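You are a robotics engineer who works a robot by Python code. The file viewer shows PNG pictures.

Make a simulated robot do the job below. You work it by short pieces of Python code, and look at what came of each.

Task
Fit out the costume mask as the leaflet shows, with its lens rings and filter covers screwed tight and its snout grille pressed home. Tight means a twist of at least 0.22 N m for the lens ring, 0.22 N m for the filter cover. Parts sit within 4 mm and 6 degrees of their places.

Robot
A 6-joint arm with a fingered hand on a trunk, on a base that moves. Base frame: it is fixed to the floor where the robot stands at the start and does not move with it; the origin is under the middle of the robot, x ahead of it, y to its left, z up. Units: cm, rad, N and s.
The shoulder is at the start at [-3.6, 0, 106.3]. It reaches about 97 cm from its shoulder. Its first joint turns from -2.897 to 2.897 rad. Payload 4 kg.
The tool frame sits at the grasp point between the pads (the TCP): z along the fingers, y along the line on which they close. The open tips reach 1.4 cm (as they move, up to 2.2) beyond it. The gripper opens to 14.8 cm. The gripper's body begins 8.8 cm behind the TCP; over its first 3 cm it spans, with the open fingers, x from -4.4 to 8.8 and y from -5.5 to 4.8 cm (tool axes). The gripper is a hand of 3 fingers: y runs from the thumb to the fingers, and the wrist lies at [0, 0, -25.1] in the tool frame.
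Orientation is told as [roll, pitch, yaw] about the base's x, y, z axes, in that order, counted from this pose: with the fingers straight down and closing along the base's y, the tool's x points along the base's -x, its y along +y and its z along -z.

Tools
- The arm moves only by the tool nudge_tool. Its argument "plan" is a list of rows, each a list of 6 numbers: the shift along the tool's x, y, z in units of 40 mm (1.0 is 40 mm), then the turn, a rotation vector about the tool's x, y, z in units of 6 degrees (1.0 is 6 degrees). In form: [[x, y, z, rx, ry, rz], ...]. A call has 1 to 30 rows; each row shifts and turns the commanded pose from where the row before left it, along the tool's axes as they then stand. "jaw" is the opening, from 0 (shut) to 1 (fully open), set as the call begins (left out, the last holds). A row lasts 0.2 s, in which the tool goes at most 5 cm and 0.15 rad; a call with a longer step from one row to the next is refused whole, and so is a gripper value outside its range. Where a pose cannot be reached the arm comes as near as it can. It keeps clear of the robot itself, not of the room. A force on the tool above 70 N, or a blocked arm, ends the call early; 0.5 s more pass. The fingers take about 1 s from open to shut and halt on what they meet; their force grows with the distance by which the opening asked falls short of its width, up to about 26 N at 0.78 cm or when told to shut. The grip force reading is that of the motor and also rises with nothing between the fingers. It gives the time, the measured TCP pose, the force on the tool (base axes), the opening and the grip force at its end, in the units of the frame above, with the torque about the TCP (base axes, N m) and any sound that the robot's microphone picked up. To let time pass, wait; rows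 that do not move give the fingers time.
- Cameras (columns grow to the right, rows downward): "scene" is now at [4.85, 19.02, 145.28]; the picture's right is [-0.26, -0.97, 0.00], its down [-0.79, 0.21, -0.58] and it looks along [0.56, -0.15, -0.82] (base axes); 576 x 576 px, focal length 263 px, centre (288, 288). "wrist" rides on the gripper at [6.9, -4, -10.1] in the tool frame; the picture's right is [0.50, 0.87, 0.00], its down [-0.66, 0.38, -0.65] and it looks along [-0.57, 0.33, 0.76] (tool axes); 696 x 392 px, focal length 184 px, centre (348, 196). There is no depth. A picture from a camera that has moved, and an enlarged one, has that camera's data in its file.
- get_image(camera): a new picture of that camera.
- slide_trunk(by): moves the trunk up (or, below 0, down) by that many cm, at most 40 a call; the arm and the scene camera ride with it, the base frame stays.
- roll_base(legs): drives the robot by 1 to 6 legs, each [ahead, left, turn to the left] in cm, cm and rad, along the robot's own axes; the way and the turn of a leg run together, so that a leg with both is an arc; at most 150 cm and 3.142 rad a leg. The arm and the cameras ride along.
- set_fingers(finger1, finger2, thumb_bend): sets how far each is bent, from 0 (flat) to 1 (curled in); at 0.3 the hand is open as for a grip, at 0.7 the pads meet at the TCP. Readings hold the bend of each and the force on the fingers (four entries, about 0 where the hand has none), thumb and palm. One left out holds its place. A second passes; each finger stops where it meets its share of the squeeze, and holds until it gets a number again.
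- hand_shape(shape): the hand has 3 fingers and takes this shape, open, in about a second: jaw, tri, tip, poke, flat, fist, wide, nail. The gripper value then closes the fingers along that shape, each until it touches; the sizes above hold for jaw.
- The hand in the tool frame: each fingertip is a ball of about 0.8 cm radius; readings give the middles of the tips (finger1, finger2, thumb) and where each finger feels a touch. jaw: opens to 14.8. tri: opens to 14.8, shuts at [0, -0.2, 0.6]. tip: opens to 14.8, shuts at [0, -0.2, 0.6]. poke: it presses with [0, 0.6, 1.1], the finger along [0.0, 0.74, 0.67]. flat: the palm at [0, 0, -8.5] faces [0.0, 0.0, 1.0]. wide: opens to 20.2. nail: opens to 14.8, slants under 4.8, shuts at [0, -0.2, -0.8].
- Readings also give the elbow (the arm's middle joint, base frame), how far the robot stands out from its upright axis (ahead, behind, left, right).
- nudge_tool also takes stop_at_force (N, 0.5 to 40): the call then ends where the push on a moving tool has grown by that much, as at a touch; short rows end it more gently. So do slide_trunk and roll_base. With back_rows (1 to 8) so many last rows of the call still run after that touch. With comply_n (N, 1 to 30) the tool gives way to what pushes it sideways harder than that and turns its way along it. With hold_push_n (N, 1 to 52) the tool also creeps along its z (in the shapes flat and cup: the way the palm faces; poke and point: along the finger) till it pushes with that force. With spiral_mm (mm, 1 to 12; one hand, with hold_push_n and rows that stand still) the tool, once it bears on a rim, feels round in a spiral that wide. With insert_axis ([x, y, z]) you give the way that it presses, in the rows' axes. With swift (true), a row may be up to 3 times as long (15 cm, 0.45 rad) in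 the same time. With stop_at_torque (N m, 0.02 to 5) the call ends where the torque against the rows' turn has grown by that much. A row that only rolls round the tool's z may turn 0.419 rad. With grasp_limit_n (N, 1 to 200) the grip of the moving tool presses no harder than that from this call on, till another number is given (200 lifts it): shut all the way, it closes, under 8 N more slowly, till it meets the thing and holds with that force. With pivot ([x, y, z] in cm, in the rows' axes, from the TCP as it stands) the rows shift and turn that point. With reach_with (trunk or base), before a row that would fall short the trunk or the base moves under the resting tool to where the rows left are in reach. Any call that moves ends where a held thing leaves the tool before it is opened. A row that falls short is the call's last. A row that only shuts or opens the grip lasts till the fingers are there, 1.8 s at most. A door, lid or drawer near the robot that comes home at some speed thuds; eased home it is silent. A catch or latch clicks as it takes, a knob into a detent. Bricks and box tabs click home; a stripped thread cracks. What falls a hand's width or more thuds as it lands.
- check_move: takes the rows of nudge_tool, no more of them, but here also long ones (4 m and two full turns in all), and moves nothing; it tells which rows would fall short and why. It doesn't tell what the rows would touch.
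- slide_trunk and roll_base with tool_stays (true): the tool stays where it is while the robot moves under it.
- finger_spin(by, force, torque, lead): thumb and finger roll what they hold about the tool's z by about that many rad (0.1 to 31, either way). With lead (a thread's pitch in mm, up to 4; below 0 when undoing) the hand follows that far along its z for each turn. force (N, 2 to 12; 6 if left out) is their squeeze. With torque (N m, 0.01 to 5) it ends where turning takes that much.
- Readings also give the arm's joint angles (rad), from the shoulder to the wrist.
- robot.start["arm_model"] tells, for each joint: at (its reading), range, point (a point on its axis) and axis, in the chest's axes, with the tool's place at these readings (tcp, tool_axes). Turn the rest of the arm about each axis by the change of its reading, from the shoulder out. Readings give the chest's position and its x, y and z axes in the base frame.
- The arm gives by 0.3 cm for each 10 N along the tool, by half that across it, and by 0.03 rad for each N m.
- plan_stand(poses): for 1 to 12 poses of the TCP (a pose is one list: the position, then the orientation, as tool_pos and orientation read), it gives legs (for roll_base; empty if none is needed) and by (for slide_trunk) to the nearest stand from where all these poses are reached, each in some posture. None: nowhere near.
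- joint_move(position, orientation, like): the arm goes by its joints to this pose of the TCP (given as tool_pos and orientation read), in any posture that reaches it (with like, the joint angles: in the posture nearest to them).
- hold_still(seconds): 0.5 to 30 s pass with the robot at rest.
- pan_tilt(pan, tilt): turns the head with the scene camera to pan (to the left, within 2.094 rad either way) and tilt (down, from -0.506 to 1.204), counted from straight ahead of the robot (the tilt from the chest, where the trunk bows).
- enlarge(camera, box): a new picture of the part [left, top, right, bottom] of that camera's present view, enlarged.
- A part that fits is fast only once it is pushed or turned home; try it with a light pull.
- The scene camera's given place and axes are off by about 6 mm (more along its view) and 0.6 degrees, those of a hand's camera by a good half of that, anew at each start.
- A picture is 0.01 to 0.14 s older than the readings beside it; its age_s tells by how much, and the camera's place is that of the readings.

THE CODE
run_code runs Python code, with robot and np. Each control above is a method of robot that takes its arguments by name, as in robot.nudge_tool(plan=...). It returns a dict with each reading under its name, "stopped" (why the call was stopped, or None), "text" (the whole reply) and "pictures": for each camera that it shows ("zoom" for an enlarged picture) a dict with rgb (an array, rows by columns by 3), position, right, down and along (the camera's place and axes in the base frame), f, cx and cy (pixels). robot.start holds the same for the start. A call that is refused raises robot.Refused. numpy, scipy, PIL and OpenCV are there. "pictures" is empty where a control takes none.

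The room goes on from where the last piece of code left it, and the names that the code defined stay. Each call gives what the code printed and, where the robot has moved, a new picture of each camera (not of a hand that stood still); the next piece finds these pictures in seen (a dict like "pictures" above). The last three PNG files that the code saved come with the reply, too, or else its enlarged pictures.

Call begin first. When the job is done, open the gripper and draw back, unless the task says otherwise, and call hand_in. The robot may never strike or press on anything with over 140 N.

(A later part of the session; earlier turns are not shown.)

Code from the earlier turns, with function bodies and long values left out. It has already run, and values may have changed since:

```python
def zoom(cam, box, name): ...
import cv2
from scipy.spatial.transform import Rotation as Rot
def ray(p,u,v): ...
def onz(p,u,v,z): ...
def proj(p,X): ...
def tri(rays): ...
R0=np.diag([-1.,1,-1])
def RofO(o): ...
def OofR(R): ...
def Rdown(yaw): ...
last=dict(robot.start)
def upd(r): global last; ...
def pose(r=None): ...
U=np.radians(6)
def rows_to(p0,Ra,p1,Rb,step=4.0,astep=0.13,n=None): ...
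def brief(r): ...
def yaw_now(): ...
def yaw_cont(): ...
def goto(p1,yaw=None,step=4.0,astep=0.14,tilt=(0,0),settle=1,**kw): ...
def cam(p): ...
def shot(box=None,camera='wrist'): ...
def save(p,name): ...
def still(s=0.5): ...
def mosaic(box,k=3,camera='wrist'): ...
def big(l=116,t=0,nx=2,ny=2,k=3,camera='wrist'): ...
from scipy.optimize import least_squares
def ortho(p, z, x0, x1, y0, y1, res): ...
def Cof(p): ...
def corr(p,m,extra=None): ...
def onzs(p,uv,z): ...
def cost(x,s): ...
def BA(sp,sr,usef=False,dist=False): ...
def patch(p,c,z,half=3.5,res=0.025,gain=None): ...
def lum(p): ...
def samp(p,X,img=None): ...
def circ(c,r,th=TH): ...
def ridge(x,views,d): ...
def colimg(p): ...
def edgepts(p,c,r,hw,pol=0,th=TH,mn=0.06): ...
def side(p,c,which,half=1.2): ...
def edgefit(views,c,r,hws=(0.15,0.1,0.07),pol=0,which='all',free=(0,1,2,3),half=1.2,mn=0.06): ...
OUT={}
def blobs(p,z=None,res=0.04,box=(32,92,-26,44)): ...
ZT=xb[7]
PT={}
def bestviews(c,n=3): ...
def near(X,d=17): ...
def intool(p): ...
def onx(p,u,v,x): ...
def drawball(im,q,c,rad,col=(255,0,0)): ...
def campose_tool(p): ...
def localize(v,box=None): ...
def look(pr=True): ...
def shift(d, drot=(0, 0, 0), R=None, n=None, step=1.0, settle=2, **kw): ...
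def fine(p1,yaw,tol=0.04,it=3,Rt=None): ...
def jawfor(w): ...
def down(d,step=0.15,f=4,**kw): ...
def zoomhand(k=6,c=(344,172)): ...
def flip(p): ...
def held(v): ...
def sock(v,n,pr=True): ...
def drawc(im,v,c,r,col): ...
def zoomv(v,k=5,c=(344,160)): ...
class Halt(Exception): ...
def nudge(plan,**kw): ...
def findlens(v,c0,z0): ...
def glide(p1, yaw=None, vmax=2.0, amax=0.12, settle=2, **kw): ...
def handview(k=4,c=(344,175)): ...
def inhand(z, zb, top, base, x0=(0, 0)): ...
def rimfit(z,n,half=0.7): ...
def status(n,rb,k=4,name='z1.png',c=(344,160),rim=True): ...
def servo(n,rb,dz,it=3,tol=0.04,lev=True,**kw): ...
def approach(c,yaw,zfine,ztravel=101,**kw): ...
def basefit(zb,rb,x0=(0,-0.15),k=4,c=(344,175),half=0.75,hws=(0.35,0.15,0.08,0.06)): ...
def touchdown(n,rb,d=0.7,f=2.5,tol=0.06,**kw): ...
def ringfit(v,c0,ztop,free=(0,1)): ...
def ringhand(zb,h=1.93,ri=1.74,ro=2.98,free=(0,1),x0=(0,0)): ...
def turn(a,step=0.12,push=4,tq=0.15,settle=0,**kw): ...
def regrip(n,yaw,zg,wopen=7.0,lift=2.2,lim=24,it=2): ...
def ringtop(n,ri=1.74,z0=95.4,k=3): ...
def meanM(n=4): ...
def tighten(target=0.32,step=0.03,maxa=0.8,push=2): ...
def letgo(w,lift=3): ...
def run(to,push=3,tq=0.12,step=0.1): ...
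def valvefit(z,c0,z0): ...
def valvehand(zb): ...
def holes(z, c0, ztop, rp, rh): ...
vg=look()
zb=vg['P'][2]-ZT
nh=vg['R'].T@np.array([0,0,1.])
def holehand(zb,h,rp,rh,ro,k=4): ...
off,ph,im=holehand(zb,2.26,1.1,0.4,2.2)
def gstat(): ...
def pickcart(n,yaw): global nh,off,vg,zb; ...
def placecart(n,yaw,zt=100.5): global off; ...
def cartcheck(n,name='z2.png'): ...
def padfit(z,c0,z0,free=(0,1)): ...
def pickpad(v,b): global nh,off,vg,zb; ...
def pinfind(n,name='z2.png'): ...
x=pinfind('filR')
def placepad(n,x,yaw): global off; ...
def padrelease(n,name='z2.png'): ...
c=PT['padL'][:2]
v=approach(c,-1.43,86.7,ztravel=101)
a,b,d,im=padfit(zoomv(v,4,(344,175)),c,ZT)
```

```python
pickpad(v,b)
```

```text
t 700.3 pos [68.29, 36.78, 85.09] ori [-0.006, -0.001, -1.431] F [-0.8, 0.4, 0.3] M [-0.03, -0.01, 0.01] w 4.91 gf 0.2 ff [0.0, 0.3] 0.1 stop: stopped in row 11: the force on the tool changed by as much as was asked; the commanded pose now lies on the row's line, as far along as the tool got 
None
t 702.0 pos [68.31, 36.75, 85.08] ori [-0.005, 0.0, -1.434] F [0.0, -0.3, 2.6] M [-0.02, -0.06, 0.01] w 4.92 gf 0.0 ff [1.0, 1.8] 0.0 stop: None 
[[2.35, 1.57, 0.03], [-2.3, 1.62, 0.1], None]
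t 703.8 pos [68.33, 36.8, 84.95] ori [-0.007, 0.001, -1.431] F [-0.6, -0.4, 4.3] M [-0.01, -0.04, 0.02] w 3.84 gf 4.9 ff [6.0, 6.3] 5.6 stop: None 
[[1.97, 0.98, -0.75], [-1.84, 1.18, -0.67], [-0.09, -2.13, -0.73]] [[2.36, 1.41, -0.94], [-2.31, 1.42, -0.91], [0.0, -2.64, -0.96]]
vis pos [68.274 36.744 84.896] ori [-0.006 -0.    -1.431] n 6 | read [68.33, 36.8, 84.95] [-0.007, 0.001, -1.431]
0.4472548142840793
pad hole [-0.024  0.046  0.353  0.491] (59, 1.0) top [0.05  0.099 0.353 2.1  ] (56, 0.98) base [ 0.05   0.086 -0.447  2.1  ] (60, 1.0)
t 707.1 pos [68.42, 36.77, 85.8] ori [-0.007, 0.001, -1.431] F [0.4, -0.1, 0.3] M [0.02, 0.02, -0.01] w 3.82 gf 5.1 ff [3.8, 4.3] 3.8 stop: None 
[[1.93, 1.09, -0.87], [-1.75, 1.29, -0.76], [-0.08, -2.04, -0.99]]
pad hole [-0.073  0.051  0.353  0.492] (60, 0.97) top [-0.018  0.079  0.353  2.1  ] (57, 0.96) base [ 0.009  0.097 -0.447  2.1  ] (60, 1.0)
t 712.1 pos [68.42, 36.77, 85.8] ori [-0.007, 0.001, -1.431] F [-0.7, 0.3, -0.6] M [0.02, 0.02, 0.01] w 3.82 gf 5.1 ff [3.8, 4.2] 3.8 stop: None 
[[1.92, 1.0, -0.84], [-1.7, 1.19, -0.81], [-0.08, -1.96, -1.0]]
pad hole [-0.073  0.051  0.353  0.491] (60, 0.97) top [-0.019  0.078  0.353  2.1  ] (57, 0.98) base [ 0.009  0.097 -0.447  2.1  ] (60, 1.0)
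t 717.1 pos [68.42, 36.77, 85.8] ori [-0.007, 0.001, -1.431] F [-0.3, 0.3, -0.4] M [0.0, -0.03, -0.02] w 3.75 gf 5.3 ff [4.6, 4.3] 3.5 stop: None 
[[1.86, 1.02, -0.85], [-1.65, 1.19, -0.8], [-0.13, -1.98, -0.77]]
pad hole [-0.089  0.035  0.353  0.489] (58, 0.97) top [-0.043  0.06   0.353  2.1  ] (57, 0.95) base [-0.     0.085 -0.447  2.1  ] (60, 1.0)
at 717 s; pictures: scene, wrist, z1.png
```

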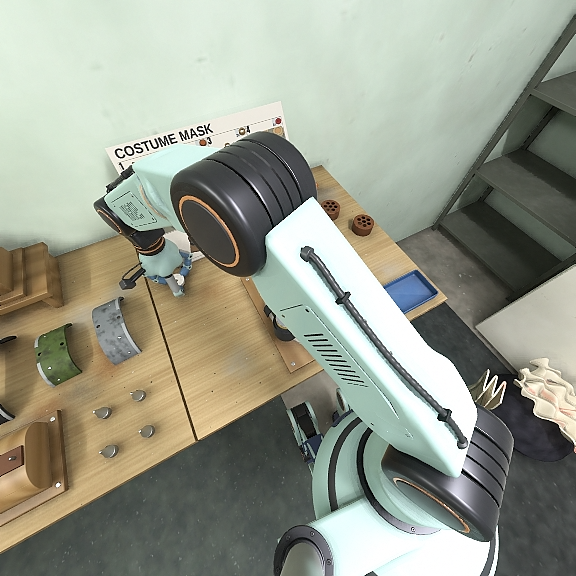

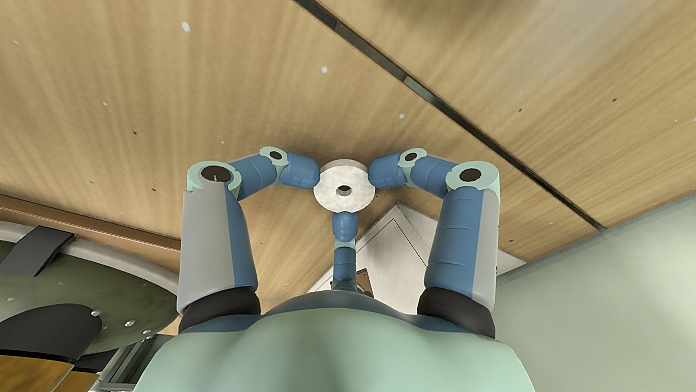

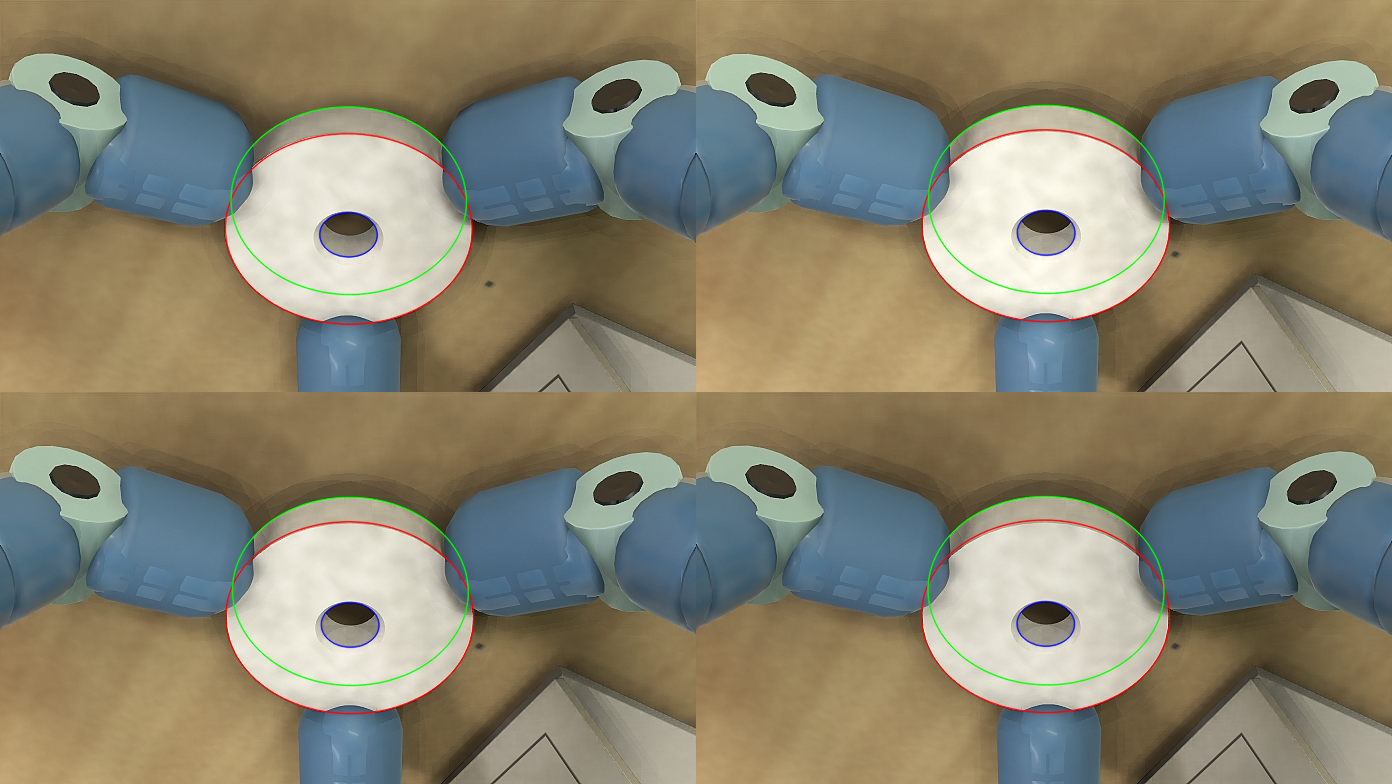

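```python
for t in(5,5,5):
    r=still(t);brief(r);print(r.get('touch'));a,b,d,im=padfit(handview(4,(344,182)),(0,0),-zb)
save(im,'z1.png')
```

```text
t 722.1 pos [68.42, 36.77, 85.8] ori [-0.007, 0.001, -1.431] F [0.1, 0.3, 0.0] M [0.0, 0.0, -0.02] w 3.75 gf 5.2 ff [4.2, 4.1] 3.7 stop: None 
[[1.91, 0.99, -0.78], [-1.87, 1.21, -0.79], [-0.04, -1.94, -0.85]]
pad hole [-0.072  0.041  0.353  0.489] (59, 0.98) top [-0.03   0.06   0.353  2.1  ] (56, 0.95) base [ 0.016  0.089 -0.447  2.1  ] (60, 1.0)
t 727.1 pos [68.42, 36.77, 85.8] ori [-0.007, 0.001, -1.431] F [0.1, 0.4, -0.3] M [-0.03, -0.04, 0.01] w 3.81 gf 5.2 ff [3.7, 4.9] 3.4 stop: None 
[[1.81, 1.08, -0.81], [-1.75, 1.28, -0.85], [-0.08, -2.01, -0.79]]
pad hole [-0.091  0.045  0.353  0.486] (59, 0.95) top [-0.     0.087  0.353  2.1  ] (56, 0.96) base [-0.002  0.096 -0.447  2.1  ] (60, 1.0)
t 732.1 pos [68.42, 36.77, 85.8] ori [-0.007, 0.001, -1.431] F [-0.4, -0.5, -0.5] M [0.0, -0.02, 0.0] w 3.77 gf 5.1 ff [4.4, 4.6] 3.8 stop: None 
[[1.92, 1.04, -0.86], [-1.7, 1.18, -0.78], [-0.12, -2.0, -0.77]]
pad hole [-0.089  0.017  0.353  0.489] (56, 1.0) top [-0.03   0.049  0.353  2.1  ] (57, 0.96) base [ 0.002  0.067 -0.447  2.1  ] (60, 1.0)
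at 732 s; pictures: scene, wrist, z1.png
```

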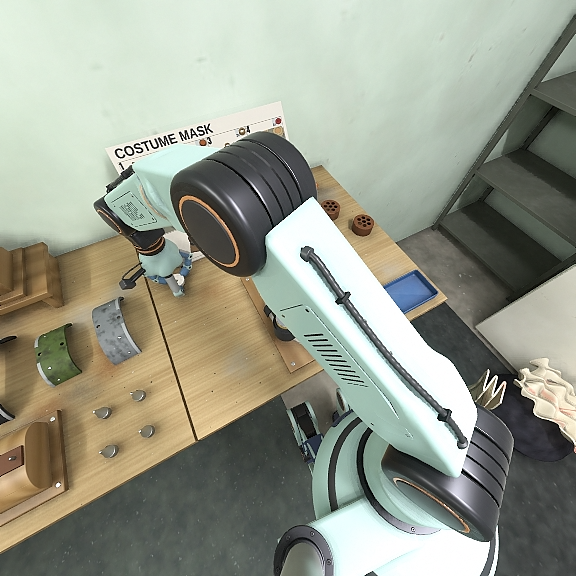

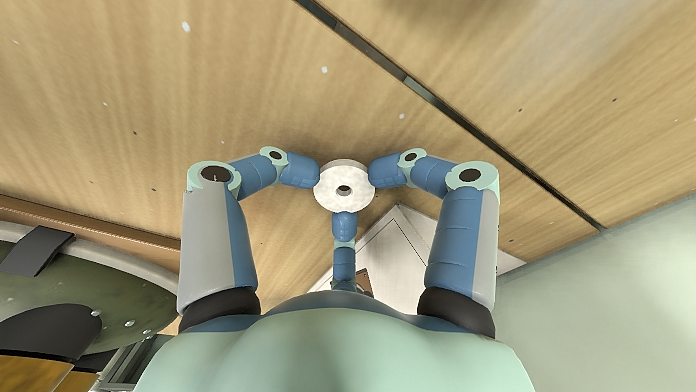

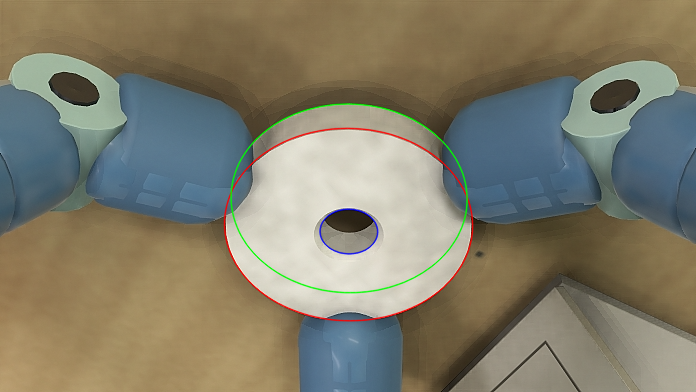

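```python
S=OUT['filL']
glide([64,35.5,87.5],vmax=1.4,settle=0);glide([49,30,87.5],-1.05,vmax=1.8,settle=0);print(last['finger forces'])
glide([47,27,100],vmax=1.6,settle=0);r=glide([S[0],S[1],101.3],-1.05,vmax=1.8);brief(r)
x=pinfind('filL');a,b,d,im=padfit(handview(4,(344,182)),(0,0.07),-zb);save(im,'z1.png')
```

```text
[4.3, 4.6, 0.0, 0.1, 4.1, 0.1]
t 742.3 pos [45.88, 14.45, 101.28] ori [-0.003, -0.004, -1.049] F [0.0, 0.0, 0.5] M [-0.02, -0.01, -0.01] w 3.76 gf 4.9 ff [3.7, 4.1] 3.5 stop: None 
vis pos [ 45.846  14.368 101.334] ori [-0.004 -0.004 -1.049] n 14 | read [45.88, 14.45, 101.28] [-0.003, -0.004, -1.049]
cart [-0.054  0.008] 80 1.0
pad hole [-0.09   0.078  0.353  0.535] (59, 0.95) top [-0.038  0.071  0.353  2.1  ] (55, 0.96) base [-0.006  0.082 -0.447  2.1  ] (60, 1.0)
at 742 s; pictures: scene, wrist, z2.png, z1.png
```

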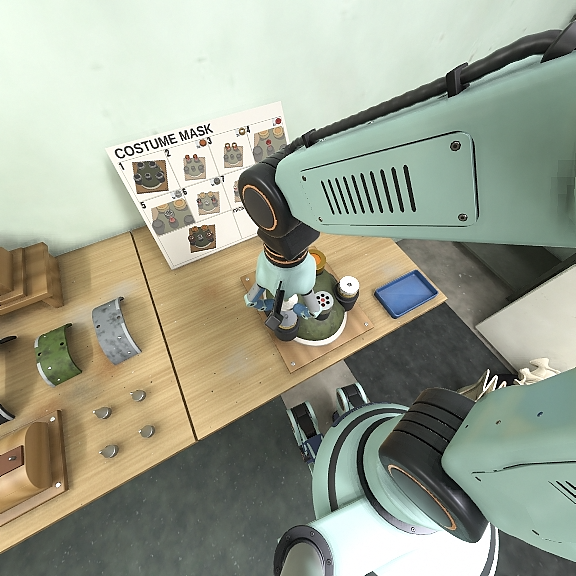

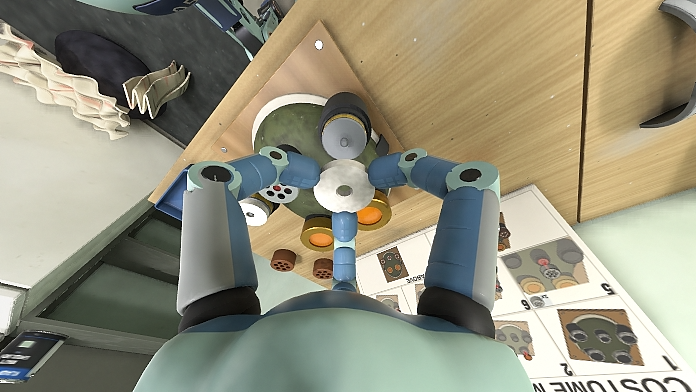

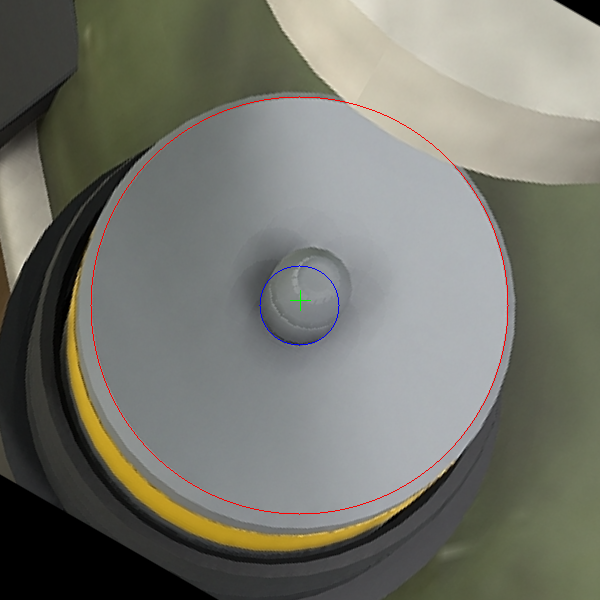

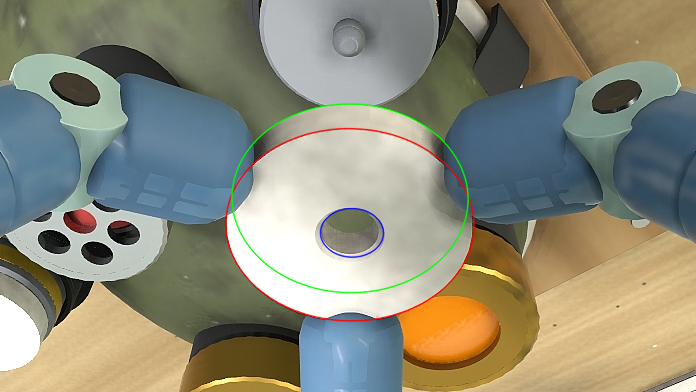

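```python
placepad('filL',x,-1.05)
```

```text
pad hole [-0.09   0.078  0.353  0.535] (59, 0.93) top [-0.038  0.072  0.353  2.1  ] (58, 0.91) base [-0.006  0.082 -0.447  2.1  ] (60, 1.0)
vis pos [45.485 14.445 96.497] ori [ 0.001  0.002 -1.049] n 10 | read [45.51, 14.37, 96.41] [-0.001, 0.001, -1.047]
held-map [-0.069  0.066  1.798] rim seen-map [0. 0.] None
vis pos [45.514 14.366 95.814] ori [ 0.002  0.001 -1.049] n 10 | read [45.53, 14.29, 95.87] [0.001, 0.001, -1.047]
held-map [-0.04  -0.013  1.115] rim seen-map [0. 0.] None
t 749.4 pos [45.59, 14.25, 94.69] ori [0.001, 0.001, -1.047] F [0.7, -1.2, 1.7] M [0.0, 0.04, 0.0] w 3.78 gf 5.0 ff [3.8, 4.4] 4.0 stop: stopped in row 18: the force on the tool changed by as much as was asked; the commanded pose now lies on the row's line, as far along as the tool got 
vis pos [45.555 14.275 94.728] ori [ 0.001  0.002 -1.049] n 9 | read [45.59, 14.25, 94.69] [0.001, 0.001, -1.047]
held-map [ 0.001 -0.103  0.029] rim seen-map [0. 0.] None
[[1.79, 1.02, -0.76], [-1.7, 1.19, -0.77], [-0.06, -2.01, -0.78]]
at 749 s; pictures: scene, wrist, z1.png
```

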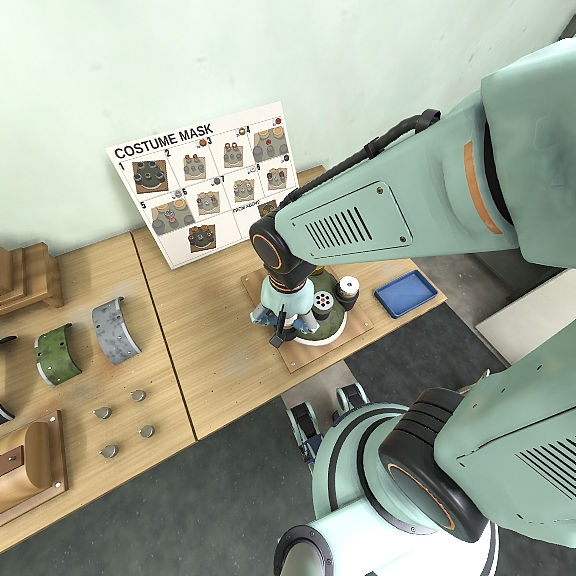

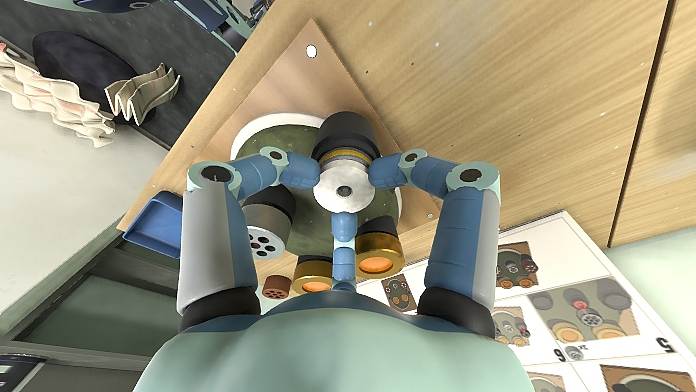

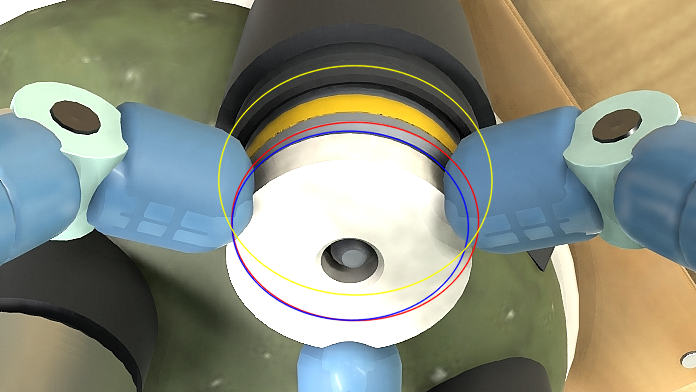

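```python
shift([0.02,0.06,0.0]);padrelease('filL')
glide([48,13,103],vmax=3,settle=0);glide([62,-10,103],-0.3,vmax=4.5,amax=0.14)
r=upd(robot.hand_shape(shape='jaw'));nudge([[0]*6]*3,jaw=jawfor(7.3))
def pickcover(n,yaw):
    global zb,nh,off,vg,PH
    c=PT[n][:2]
    v=approach(c,yaw,90.4,ztravel=101)
    z=zoomv(v,3,(344,175));cm,ph,rp,Cs=holes(z,c,ZT+3.07,1.6,0.56);print('on table',cm,ph,rp)
    e=cm-v['P'][:2]
    r=shift([e[0]*.6,e[1]*.6,-(v['P'][2]-87.85)],step=0.4,stop_at_force=4);brief(r);assert not r['stopped']
    r=nudge([[0]*6]*5,jaw=0.0,grasp_limit_n=14);brief(r);print(r.get('touch'))
    vg=look();zb=vg['P'][2]-ZT;nh=vg['R'].T@np.array([0,0,1.])
    off,PH,im1=holehand(zb,3.07,1.6,0.56,2.98,k=3)
    r=shift([0,0,1.0],step=0.3);r=still(3);brief(r);print(r.get('touch'))
    off,PH,im2=holehand(zb,3.07,1.6,0.56,2.98,k=3);save(np.vstack([im1,im2]),'z1.png');print(off,nh)
pickcover('cov2',np.radians(-13.4))
```

```text
t 752.5 pos [45.47, 14.36, 94.78] ori [0.001, 0.001, -1.047] F [0.3, 0.9, 0.4] M [-0.02, 0.03, 0.04] w 4.89 gf 0.1 ff [0.0, 0.0] 0.1 stop: None 
vis pos [45.635 14.332 97.304] ori [ 0.002  0.002 -1.049] n 10 | read [45.61, 14.28, 97.32] [0.001, 0.001, -1.047]
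pad hole [45.624 14.427 95.051  0.493] (60, 1.0) top [45.674 14.395 95.051  2.1  ] (60, 1.0) base [45.684 14.392 94.251  2.1  ] (60, 1.0)
[ 0.01  -0.033] [ 0.02  -0.036]
vis pos [ 69.191 -18.186  91.044] ori [-0.002 -0.003 -0.239] n 10 | read [69.31, -18.36, 91.07] [-0.003, -0.003, -0.24]
vis pos [ 69.253 -18.177  90.504] ori [ 0.004  0.002 -0.231] n 12 | read [69.19, -18.21, 90.46] [0.004, 0.002, -0.23]
vis pos [ 69.241 -18.162  90.48 ] ori [ 0.004  0.001 -0.231] n 11 | read [69.2, -18.2, 90.47] [0.004, 0.002, -0.23]
on table [ 69.254 -18.212] 38.28411357908193 1.556903807441663
t 767.6 pos [69.18, -18.24, 87.8] ori [0.004, 0.002, -0.23] F [0.5, -0.1, -0.1] M [-0.01, 0.04, -0.02] w 7.29 gf 0.1 ff [0.0, 0.0] 0.0 stop: None 
t 769.5 pos [69.19, -18.24, 87.79] ori [0.004, 0.002, -0.23] F [0.1, 0.8, -0.6] M [-0.01, 0.03, -0.01] w 5.37 gf 13.6 ff [12.2, 12.3] 12.0 stop: None 
[[2.59, 1.38, 0.53], [-2.42, 1.34, 0.58], [0.2, -2.92, 0.52]]
vis pos [ 69.185 -18.32   87.729] ori [ 0.003  0.002 -0.231] n 8 | read [69.19, -18.24, 87.79] [0.004, 0.002, -0.23]
base [-0.003  0.083 -3.28   2.98 ] (60, 1.0) holes [0.063 0.102] phase in hand 50.56833641145374 1.5738640634540737
t 773.8 pos [69.19, -18.31, 88.81] ori [0.004, 0.002, -0.23] F [-0.3, 0.0, -0.5] M [-0.02, 0.01, 0.01] w 5.36 gf 13.9 ff [12.3, 12.9] 12.4 stop: None 
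[[2.58, 1.54, 0.46], [-2.54, 1.38, 0.47], [0.05, -2.83, 0.58]]
base [-0.007  0.077 -3.28   2.98 ] (60, 1.0) holes [0.049 0.093] phase in hand 50.75944591700928 1.578266161976737
[-0.021  0.085  3.28 ] [ 0.002  0.003 -1.   ]
at 774 s; pictures: scene, wrist, z2.png, z1.png
```

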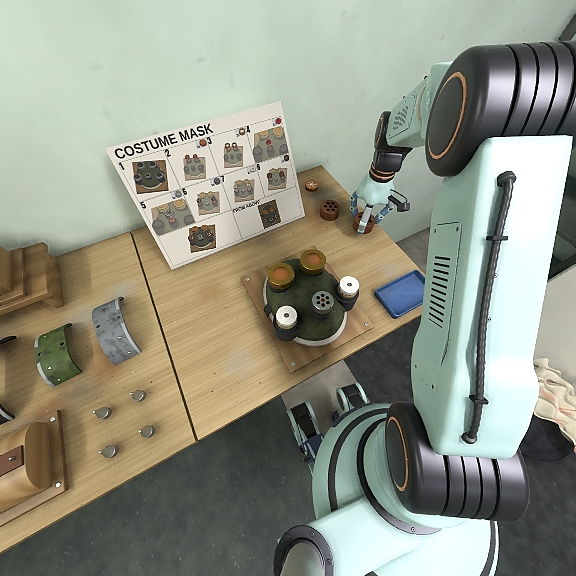

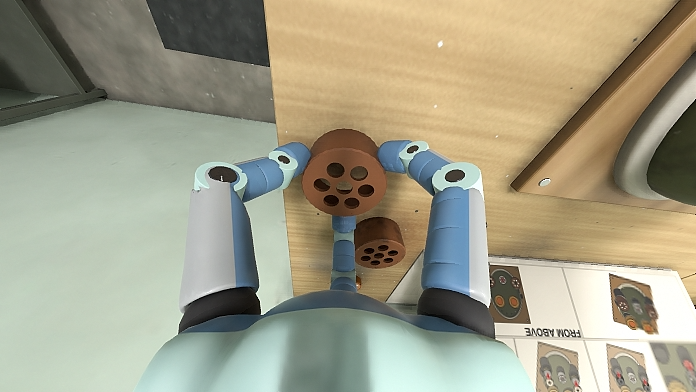

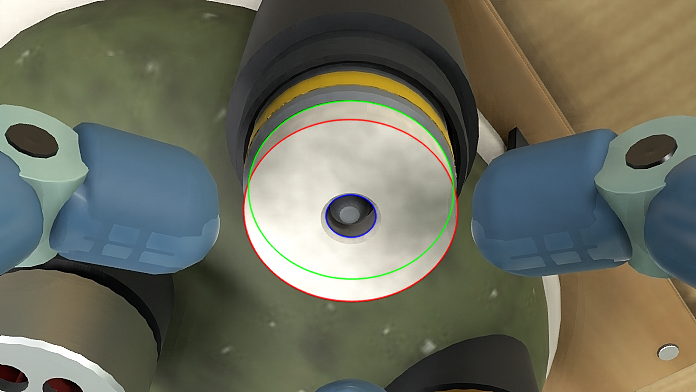

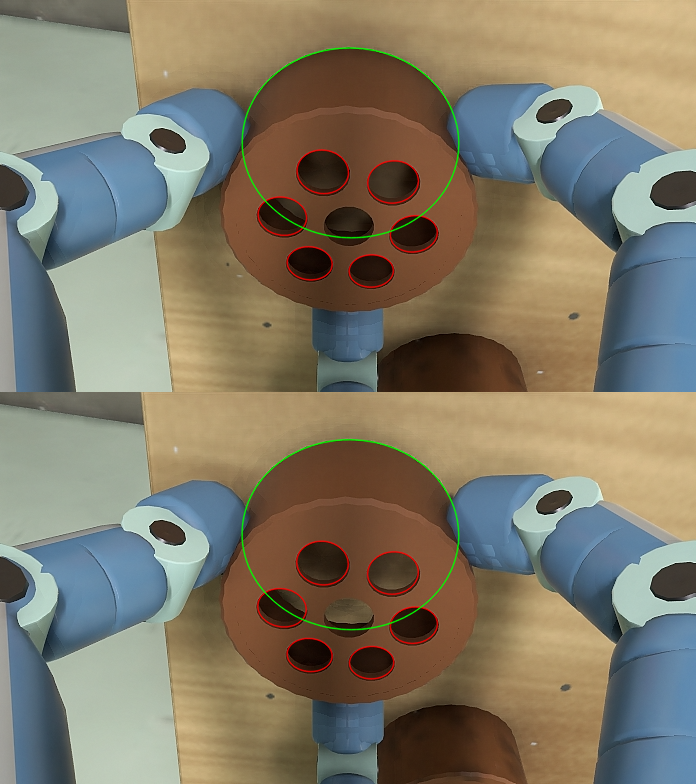

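```python
def setcover(n,yaw):
    global off,PH
    p=pose()[0];S=OUT[n]
    glide([p[0],p[1],102],vmax=2.5,settle=0);r=glide([S[0],S[1],102],yaw,vmax=2.5,amax=0.14);r=glide([S[0],S[1],S[2]+zb+2.7],yaw,vmax=1.2);brief(r)
    off,PH,im=holehand(zb,3.07,1.57,0.58,2.98,k=3);save(im,'z2.png')
    v,H=servo(n,2.98,2.25,k=3,c=(344,160),rim=False,it=2,tol=0.06)
    r=shift([0,0,-1.8],step=0.2,stop_at_force=3);brief(r);assert not r['stopped']
    v,H=servo(n,2.98,0.35,k=3,c=(344,160),rim=False,it=2,tol=0.06)
    r=down(1.1,0.06,4);brief(r)
    r=nudge([[0]*6]*6,hold_push_n=3);brief(r);print(r.get('mean force'),r.get('touch'))
    v,H,x=status(n,2.98,k=3,c=(344,165),rim=False);print('phase',(PH+np.degrees(OofR(v['R'])[2]))%60)
setcover('filR',0.93)
```

```text
t 780.9 pos [48.04, -1.05, 98.95] ori [-0.001, -0.001, 0.929] F [0.1, -0.6, -0.6] M [0.02, 0.01, 0.01] w 5.44 gf 13.8 ff [12.9, 13.6] 13.4 stop: None 
base [-0.002  0.1   -3.28   2.98 ] (54, 0.87) holes [0.085 0.153] phase in hand 50.569936062883976 1.5798101217267322
vis pos [48.097 -1.006 98.97 ] ori [-0.002 -0.003  0.928] n 10 | read [48.04, -1.05, 98.95] [-0.001, -0.001, 0.929]
held-map [0.131 0.114 2.638] rim seen-map [0. 0.] None
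vis pos [47.896 -1.083 98.528] ori [-0.002 -0.002  0.928] n 10 | read [47.85, -1.03, 98.56] [-0.001, -0.001, 0.929]
held-map [-0.071  0.034  2.196] rim seen-map [0. 0.] None
vis pos [48.002 -1.091 98.639] ori [-0.004  0.     0.928] n 10 | read [48.03, -1.04, 98.71] [-0.003, -0.001, 0.929]
held-map [0.036 0.019 2.306] rim seen-map [0. 0.] None
t 784.7 pos [47.97, -1.19, 96.89] ori [-0.001, -0.001, 0.929] F [0.8, -1.1, 0.4] M [0.02, -0.03, -0.01] w 5.45 gf 14.5 ff [12.9, 13.5] 13.4 stop: None 
vis pos [47.985 -1.221 96.869] ori [-0.002 -0.003  0.928] n 10 | read [47.97, -1.19, 96.89] [-0.001, -0.001, 0.929]
held-map [ 0.019 -0.101  0.536] rim seen-map [0. 0.] None
vis pos [47.905 -1.065 96.644] ori [-0.003 -0.001  0.928] n 10 | read [47.86, -1.13, 96.8] [-0.001, -0.001, 0.929]
held-map [-0.06   0.049  0.312] rim seen-map [0. 0.] None
vis pos [47.912 -1.069 96.654] ori [-0.003 -0.002  0.928] n 10 | read [47.87, -1.14, 96.81] [-0.001, -0.001, 0.929]
held-map [-0.053  0.045  0.321] rim seen-map [0. 0.] None
t 790.5 pos [47.99, -1.05, 95.89] ori [-0.001, -0.001, 0.929] F [-0.1, 1.0, 0.2] M [0.01, 0.04, 0.0] w 5.45 gf 13.9 ff [13.6, 12.8] 12.4 stop: stopped in row 19: the force on the tool changed by as much as was asked; the commanded pose now lies on the row's line, as far along as the tool got 
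t 791.8 pos [47.99, -1.06, 95.88] ori [-0.001, -0.001, 0.93] F [0.4, 2.3, 2.4] M [0.0, 0.04, 0.01] w 5.45 gf 13.9 ff [12.9, 13.7] 12.4 stop: None 
[0.35, 2.19, 2.1] [[2.6, 1.6, 0.5], [-2.49, 1.5, 0.68], [-0.03, -2.78, 0.51]]
vis pos [48.008 -1.07  95.758] ori [-0.002 -0.001  0.929] n 10 | read [47.99, -1.06, 95.88] [-0.001, -0.001, 0.93]
held-map [ 0.04   0.045 -0.575] rim seen-map [0. 0.] None
phase 43.797628858584616
at 792 s; pictures: scene, wrist, z2.png, z1.png
```

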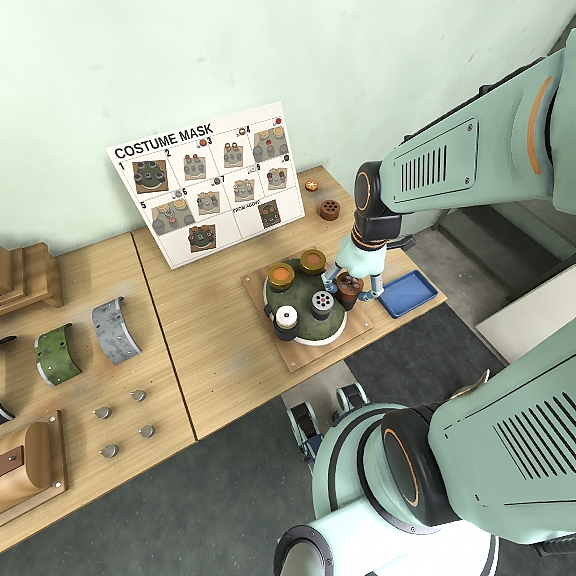

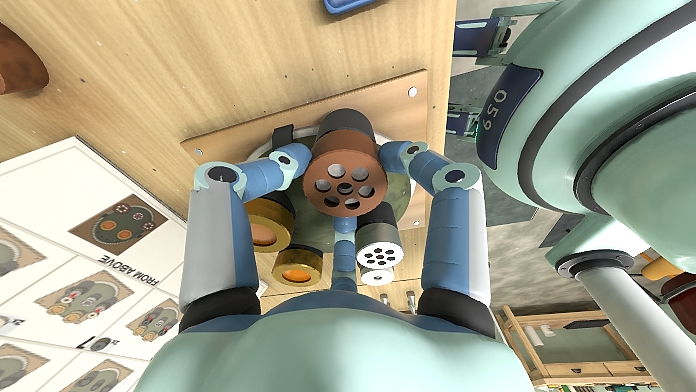

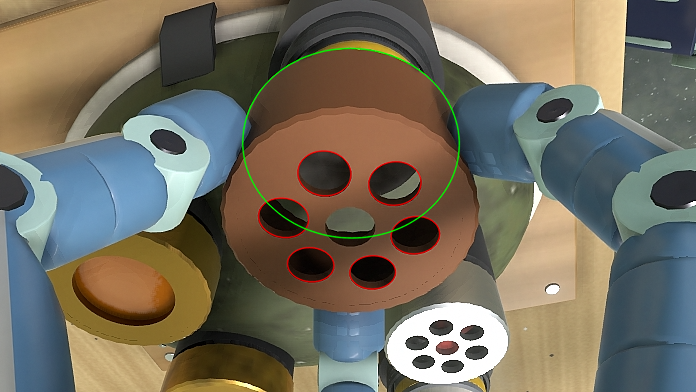

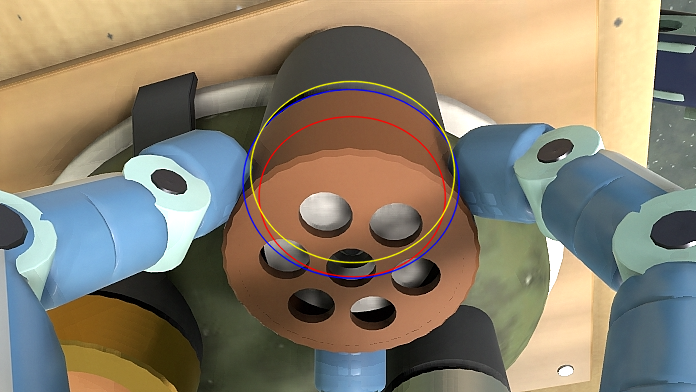

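```python
def covtop(n,z0):
    v=look(False);z=zoomv(v,3,(344,175));S=OUT[n]
    x,q=edgefit([z],[S[0],S[1],z0],2.98,hws=(0.2,0.1,0.06),which='far',half=1.5,free=(2,))
    cm,ph,rp,Cs=holes(z,S[:2],x[2]+0.03,1.57,0.58)
    print('  cover top %.3f'%x[2],q,'holes',cm-S[:2],'phase %.1f'%ph,'rp %.3f'%rp,'tcp',v['P']-[S[0],S[1],0],'n',v['n']);return v,x[2],ph
def restroke(n,yaw,zg,lim=22,wopen=6.7):
    global off
    S=OUT[n]
    nudge([[0]*6]*3,grasp_limit_n=5)
    r=nudge([[0]*6]*3,jaw=jawfor(wopen))
    v=look(False);d=np.r_[S[:2],zg]-v['P'];dr=np.cross(-v['R'][:,2],[0,0,1.])*0.6
    a=yaw-yaw_cont();k=int(np.ceil(abs(a)/0.15))
    rows=rows_to(np.zeros(3),v['R'],d*0.8,Rot.from_rotvec(dr).as_matrix()@v['R'],n=1)+[[0,0,0,0,0,float(-a/k/U)]]*k+[[0]*6]
    r=nudge(rows,stop_at_force=6)
    if r['stopped']: brief(r);raise Halt('touch while winding back')
    r=nudge([[0]*6]*4,jaw=0.0,grasp_limit_n=lim)
    v=look(False);off=v['R'].T@(np.r_[S[:2],v['P'][2]]-v['P']);print('  regrip off',off[:2],'z %.2f'%v['P'][2],r['finger forces'],r['force'])
TOT=0
def stroke(to,tq=0.12,step=0.08):
    global TOT
    y0=yaw_cont();r=turn(y0-to,step=step,tq=tq,push=3);TOT+=y0-yaw_cont();print('  total %.2f'%TOT);return bool(r['stopped'])
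assert not stroke(-0.3)
v,zt,ph=covtop('filR',95.5)
for i in range(2):
    restroke('filR',0.9,zt+0.35);assert not stroke(-0.3);v,zt,ph=covtop('filR',zt)
save(big(),'z1.png')
```

```text
turned 1.227 t 795.4 pos [47.9, -1.06, 95.56] ori [-0.001, -0.001, -0.297] F [-0.3, -0.7, 2.4] M [0.01, 0.01, 0.04] w 5.45 gf 14.0 ff [13.2, 12.8] 13.7 stop: None 
  total 1.23
  cover top 95.585 (60, 0.98) holes [0.017 0.038] phase 33.3 rp 1.558 tcp [-0.022 -0.104 95.681] n 9
  regrip off [-0.023 -0.026] z 95.84 [18.7, 18.7, 0.1, 0.0, 19.2, 0.1] [0.5, -0.8, 0.0]
turned 1.183 t 804.7 pos [47.91, -1.01, 95.84] ori [0.002, -0.002, -0.294] F [1.6, 0.0, 2.9] M [-0.02, 0.02, 0.0] w 5.38 gf 22.0 ff [19.8, 19.6] 20.7 stop: None 
  total 2.41
  cover top 95.532 (59, 0.86) holes [0.024 0.049] phase 26.3 rp 1.555 tcp [-0.012  0.035 95.749] n 9
  regrip off [0.065 0.025] z 95.80 [19.0, 19.2, 0.1, 0.1, 20.1, 0.0] [0.4, -0.6, -0.1]
turned 1.204 t 814.5 pos [47.93, -0.99, 95.79] ori [-0.001, -0.001, -0.305] F [0.6, -0.6, 3.9] M [0.02, 0.04, 0.05] w 5.46 gf 21.9 ff [19.6, 20.6] 19.5 stop: None 
  total 3.61
  cover top 95.478 (60, 0.95) holes [0.034 0.006] phase 18.0 rp 1.559 tcp [ 0.049 -0.048 95.713] n 14
at 814 s; pictures: scene, wrist, z1.png
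```

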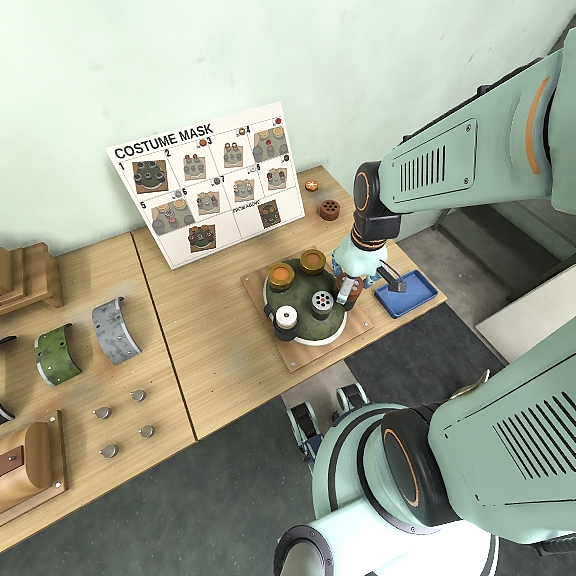

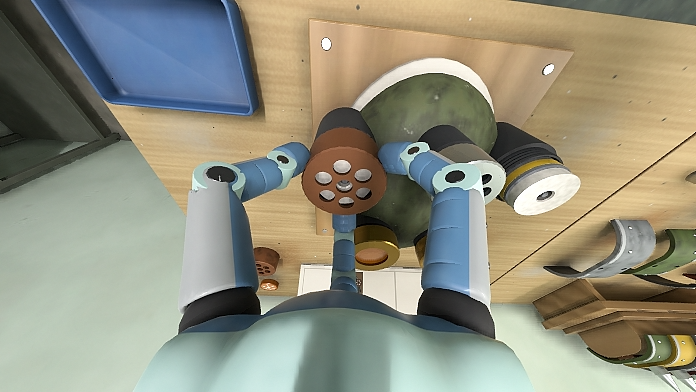

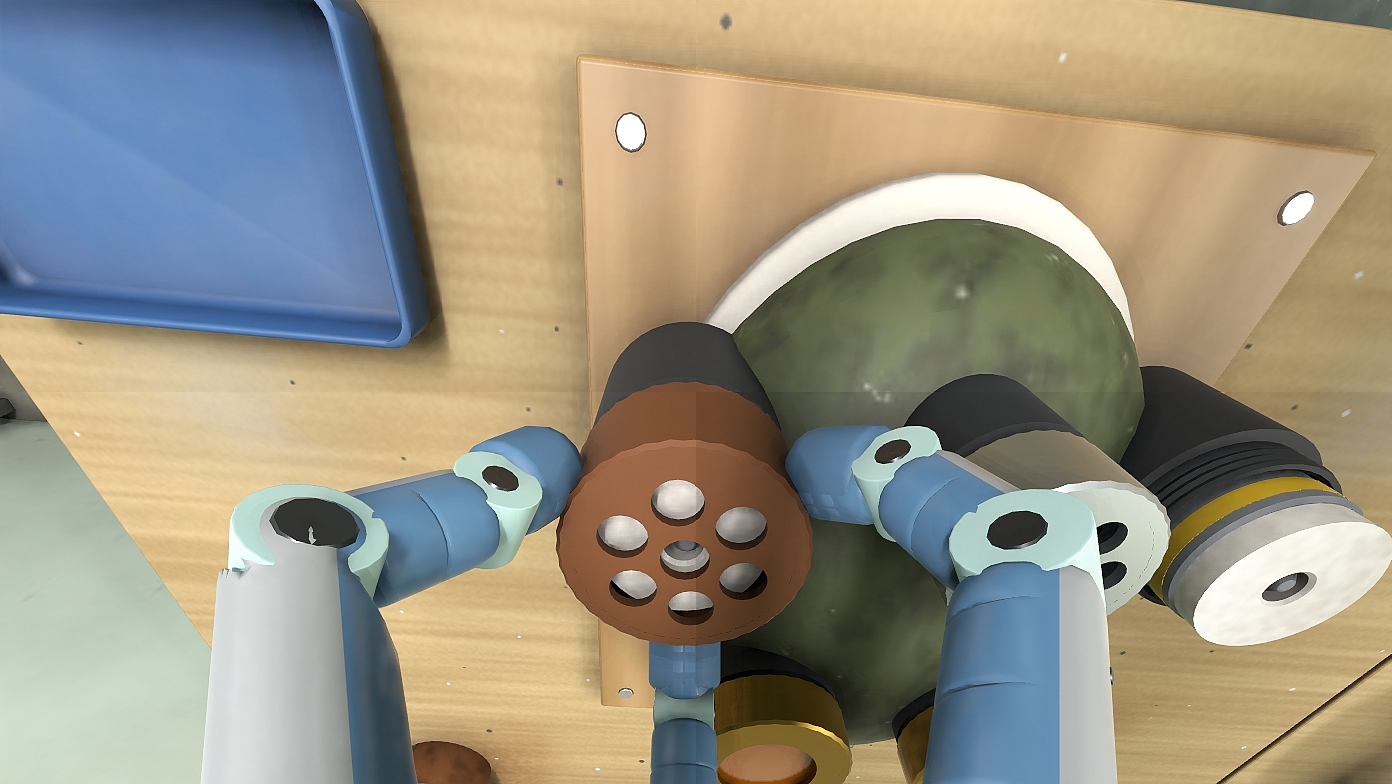

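```python
for i in range(8):
    restroke('filR',0.9,zt+0.35,lim=24);st=stroke(-0.3,step=0.07,tq=0.13);v,zt,ph=covtop('filR',zt)
    if st: break
print(yaw_cont(),meanM());save(zoomhand(3),'z1.png')
```

```text
regrip off [0.025 0.058] z 95.59 [20.2, 20.0, 0.0, 0.1, 20.9, 0.1] [-0.6, -0.1, 0.1]
turned 1.200 t 826.0 pos [47.93, -1.13, 95.52] ori [-0.003, 0.005, -0.299] F [3.0, -1.7, 2.1] M [-0.05, -0.04, 0.0] w 5.5 gf 23.7 ff [21.4, 22.2] 22.6 stop: None 
  total 4.81
  cover top 95.427 (59, 1.0) holes [0.036 0.008] phase 7.6 rp 1.557 tcp [-0.017 -0.051 95.488] n 12
  regrip off [-0.05   0.037] z 95.47 [20.5, 20.3, 0.1, 0.0, 22.0, 0.1] [0.1, -0.8, 0.4]
turned 1.201 t 837.3 pos [47.77, -0.96, 95.4] ori [-0.001, -0.001, -0.298] F [1.7, -0.6, 3.5] M [-0.04, -0.02, 0.03] w 5.35 gf 23.7 ff [20.2, 23.3] 22.8 stop: None 
  total 6.02
  cover top 95.370 (60, 0.98) holes [ 0.026 -0.005] phase 59.0 rp 1.547 tcp [-0.114  0.002 95.4  ] n 8
  regrip off [0.073 0.057] z 95.61 [21.3, 20.5, 0.1, 0.0, 21.8, 0.1] [0.3, -0.2, -0.7]
turned 1.185 t 847.3 pos [47.85, -1.05, 95.49] ori [0.001, 0.001, -0.294] F [1.5, -1.7, 2.2] M [0.0, 0.02, 0.04] w 5.42 gf 23.9 ff [21.3, 22.9] 23.3 stop: None 
  total 7.20
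  cover top 95.304 (60, 0.98) holes [0.024 0.008] phase 51.2 rp 1.560 tcp [ 0.012 -0.085 95.518] n 10
  regrip off [-0.054  0.039] z 95.48 [19.9, 20.3, 0.0, 0.0, 21.3, 0.0] [-0.3, -1.3, 0.3]
turned 1.204 t 857.6 pos [47.81, -0.99, 95.35] ori [0.0, -0.001, -0.301] F [-0.4, -2.9, 3.5] M [0.03, 0.0, 0.05] w 5.55 gf 24.0 ff [21.4, 20.7] 22.9 stop: None 
  total 8.40
  cover top 95.250 (60, 0.98) holes [0.03  0.008] phase 40.4 rp 1.559 tcp [-0.076 -0.055 95.394] n 12
  regrip off [0.019 0.079] z 95.37 [20.6, 20.8, 0.1, 0.0, 23.0, 0.1] [1.5, -1.1, 0.1]
turned 0.617 t 866.9 pos [47.98, -1.04, 95.2] ori [0.002, 0.003, 0.281] F [-0.6, -0.5, 0.2] M [0.03, 0.01, 0.1] w 5.26 gf 23.8 ff [21.4, 22.1] 23.5 stop: stopped in row 10: the torque grew by the amount asked; the commanded pose is now the measured one 
  total 9.02
  cover top 95.218 (59, 0.9) holes [0.024 0.031] phase 4.3 rp 1.557 tcp [ 0.034 -0.061 95.326] n 10
0.281 (array([-0.   ,  0.01 ,  0.083]), array([ 0.225, -0.65 ,  0.25 ]))
at 868 s; pictures: scene, wrist, z1.png
```

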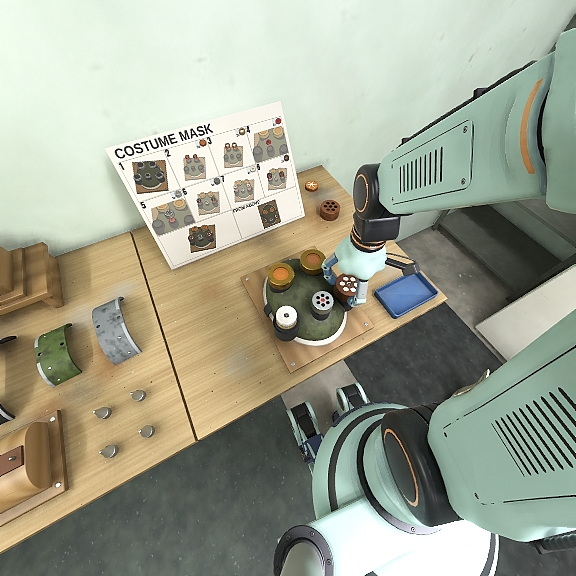

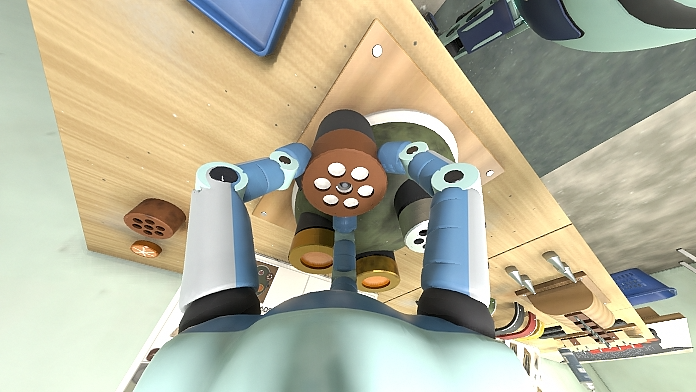

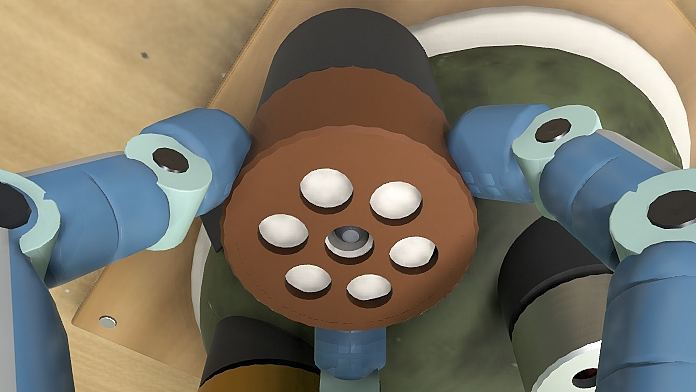

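```python
m=tighten(0.31,maxa=0.5);v,zt,ph=covtop('filR',zt);print(meanM(6),last.get('touch'),yaw_cont());save(zoomhand(3),'z1.png')
```

```text
start [-0.007  0.043  0.068] [ 0.25  -0.375  0.175]
a 0.025 M [0.    0.022 0.165] F [-0.2   -0.125  1.9  ] [22.6, 21.5, 0.0, 0.0, 24.3, 0.0] 5.27
a 0.053 M [-0.003  0.008  0.223] F [-0.4   -0.3    1.925] [22.2, 22.0, 0.1, 0.0, 24.2, 0.0] 5.27
a 0.080 M [0.003 0.013 0.247] F [-0.325 -0.05   2.575] [22.1, 22.0, 0.0, 0.0, 24.2, 0.0] 5.27
a 0.108 M [0.005 0.018 0.255] F [0.    0.    2.575] [22.3, 22.0, 0.0, 0.0, 24.2, 0.0] 5.27
a 0.141 M [-0.015  0.015  0.28 ] F [-0.1  -0.45  2.5 ] [22.3, 22.1, 0.0, 0.1, 24.6, 0.1] 5.28
a 0.173 M [-0.007  0.01   0.333] F [-0.025 -0.1    2.5  ] [22.4, 22.6, 0.0, 0.0, 24.9, 0.0] 5.28
  cover top 95.220 (60, 0.95) holes [0.031 0.033] phase 55.2 rp 1.553 tcp [ 0.035 -0.021 95.296] n 10
(array([0.   , 0.012, 0.333]), array([ 0.333, -0.133,  2.567])) [[2.55, 1.54, 0.47], [-2.46, 1.39, 0.49], [-0.04, -2.93, 0.63]] 0.108
at 881 s; pictures: scene, wrist, z1.png
```

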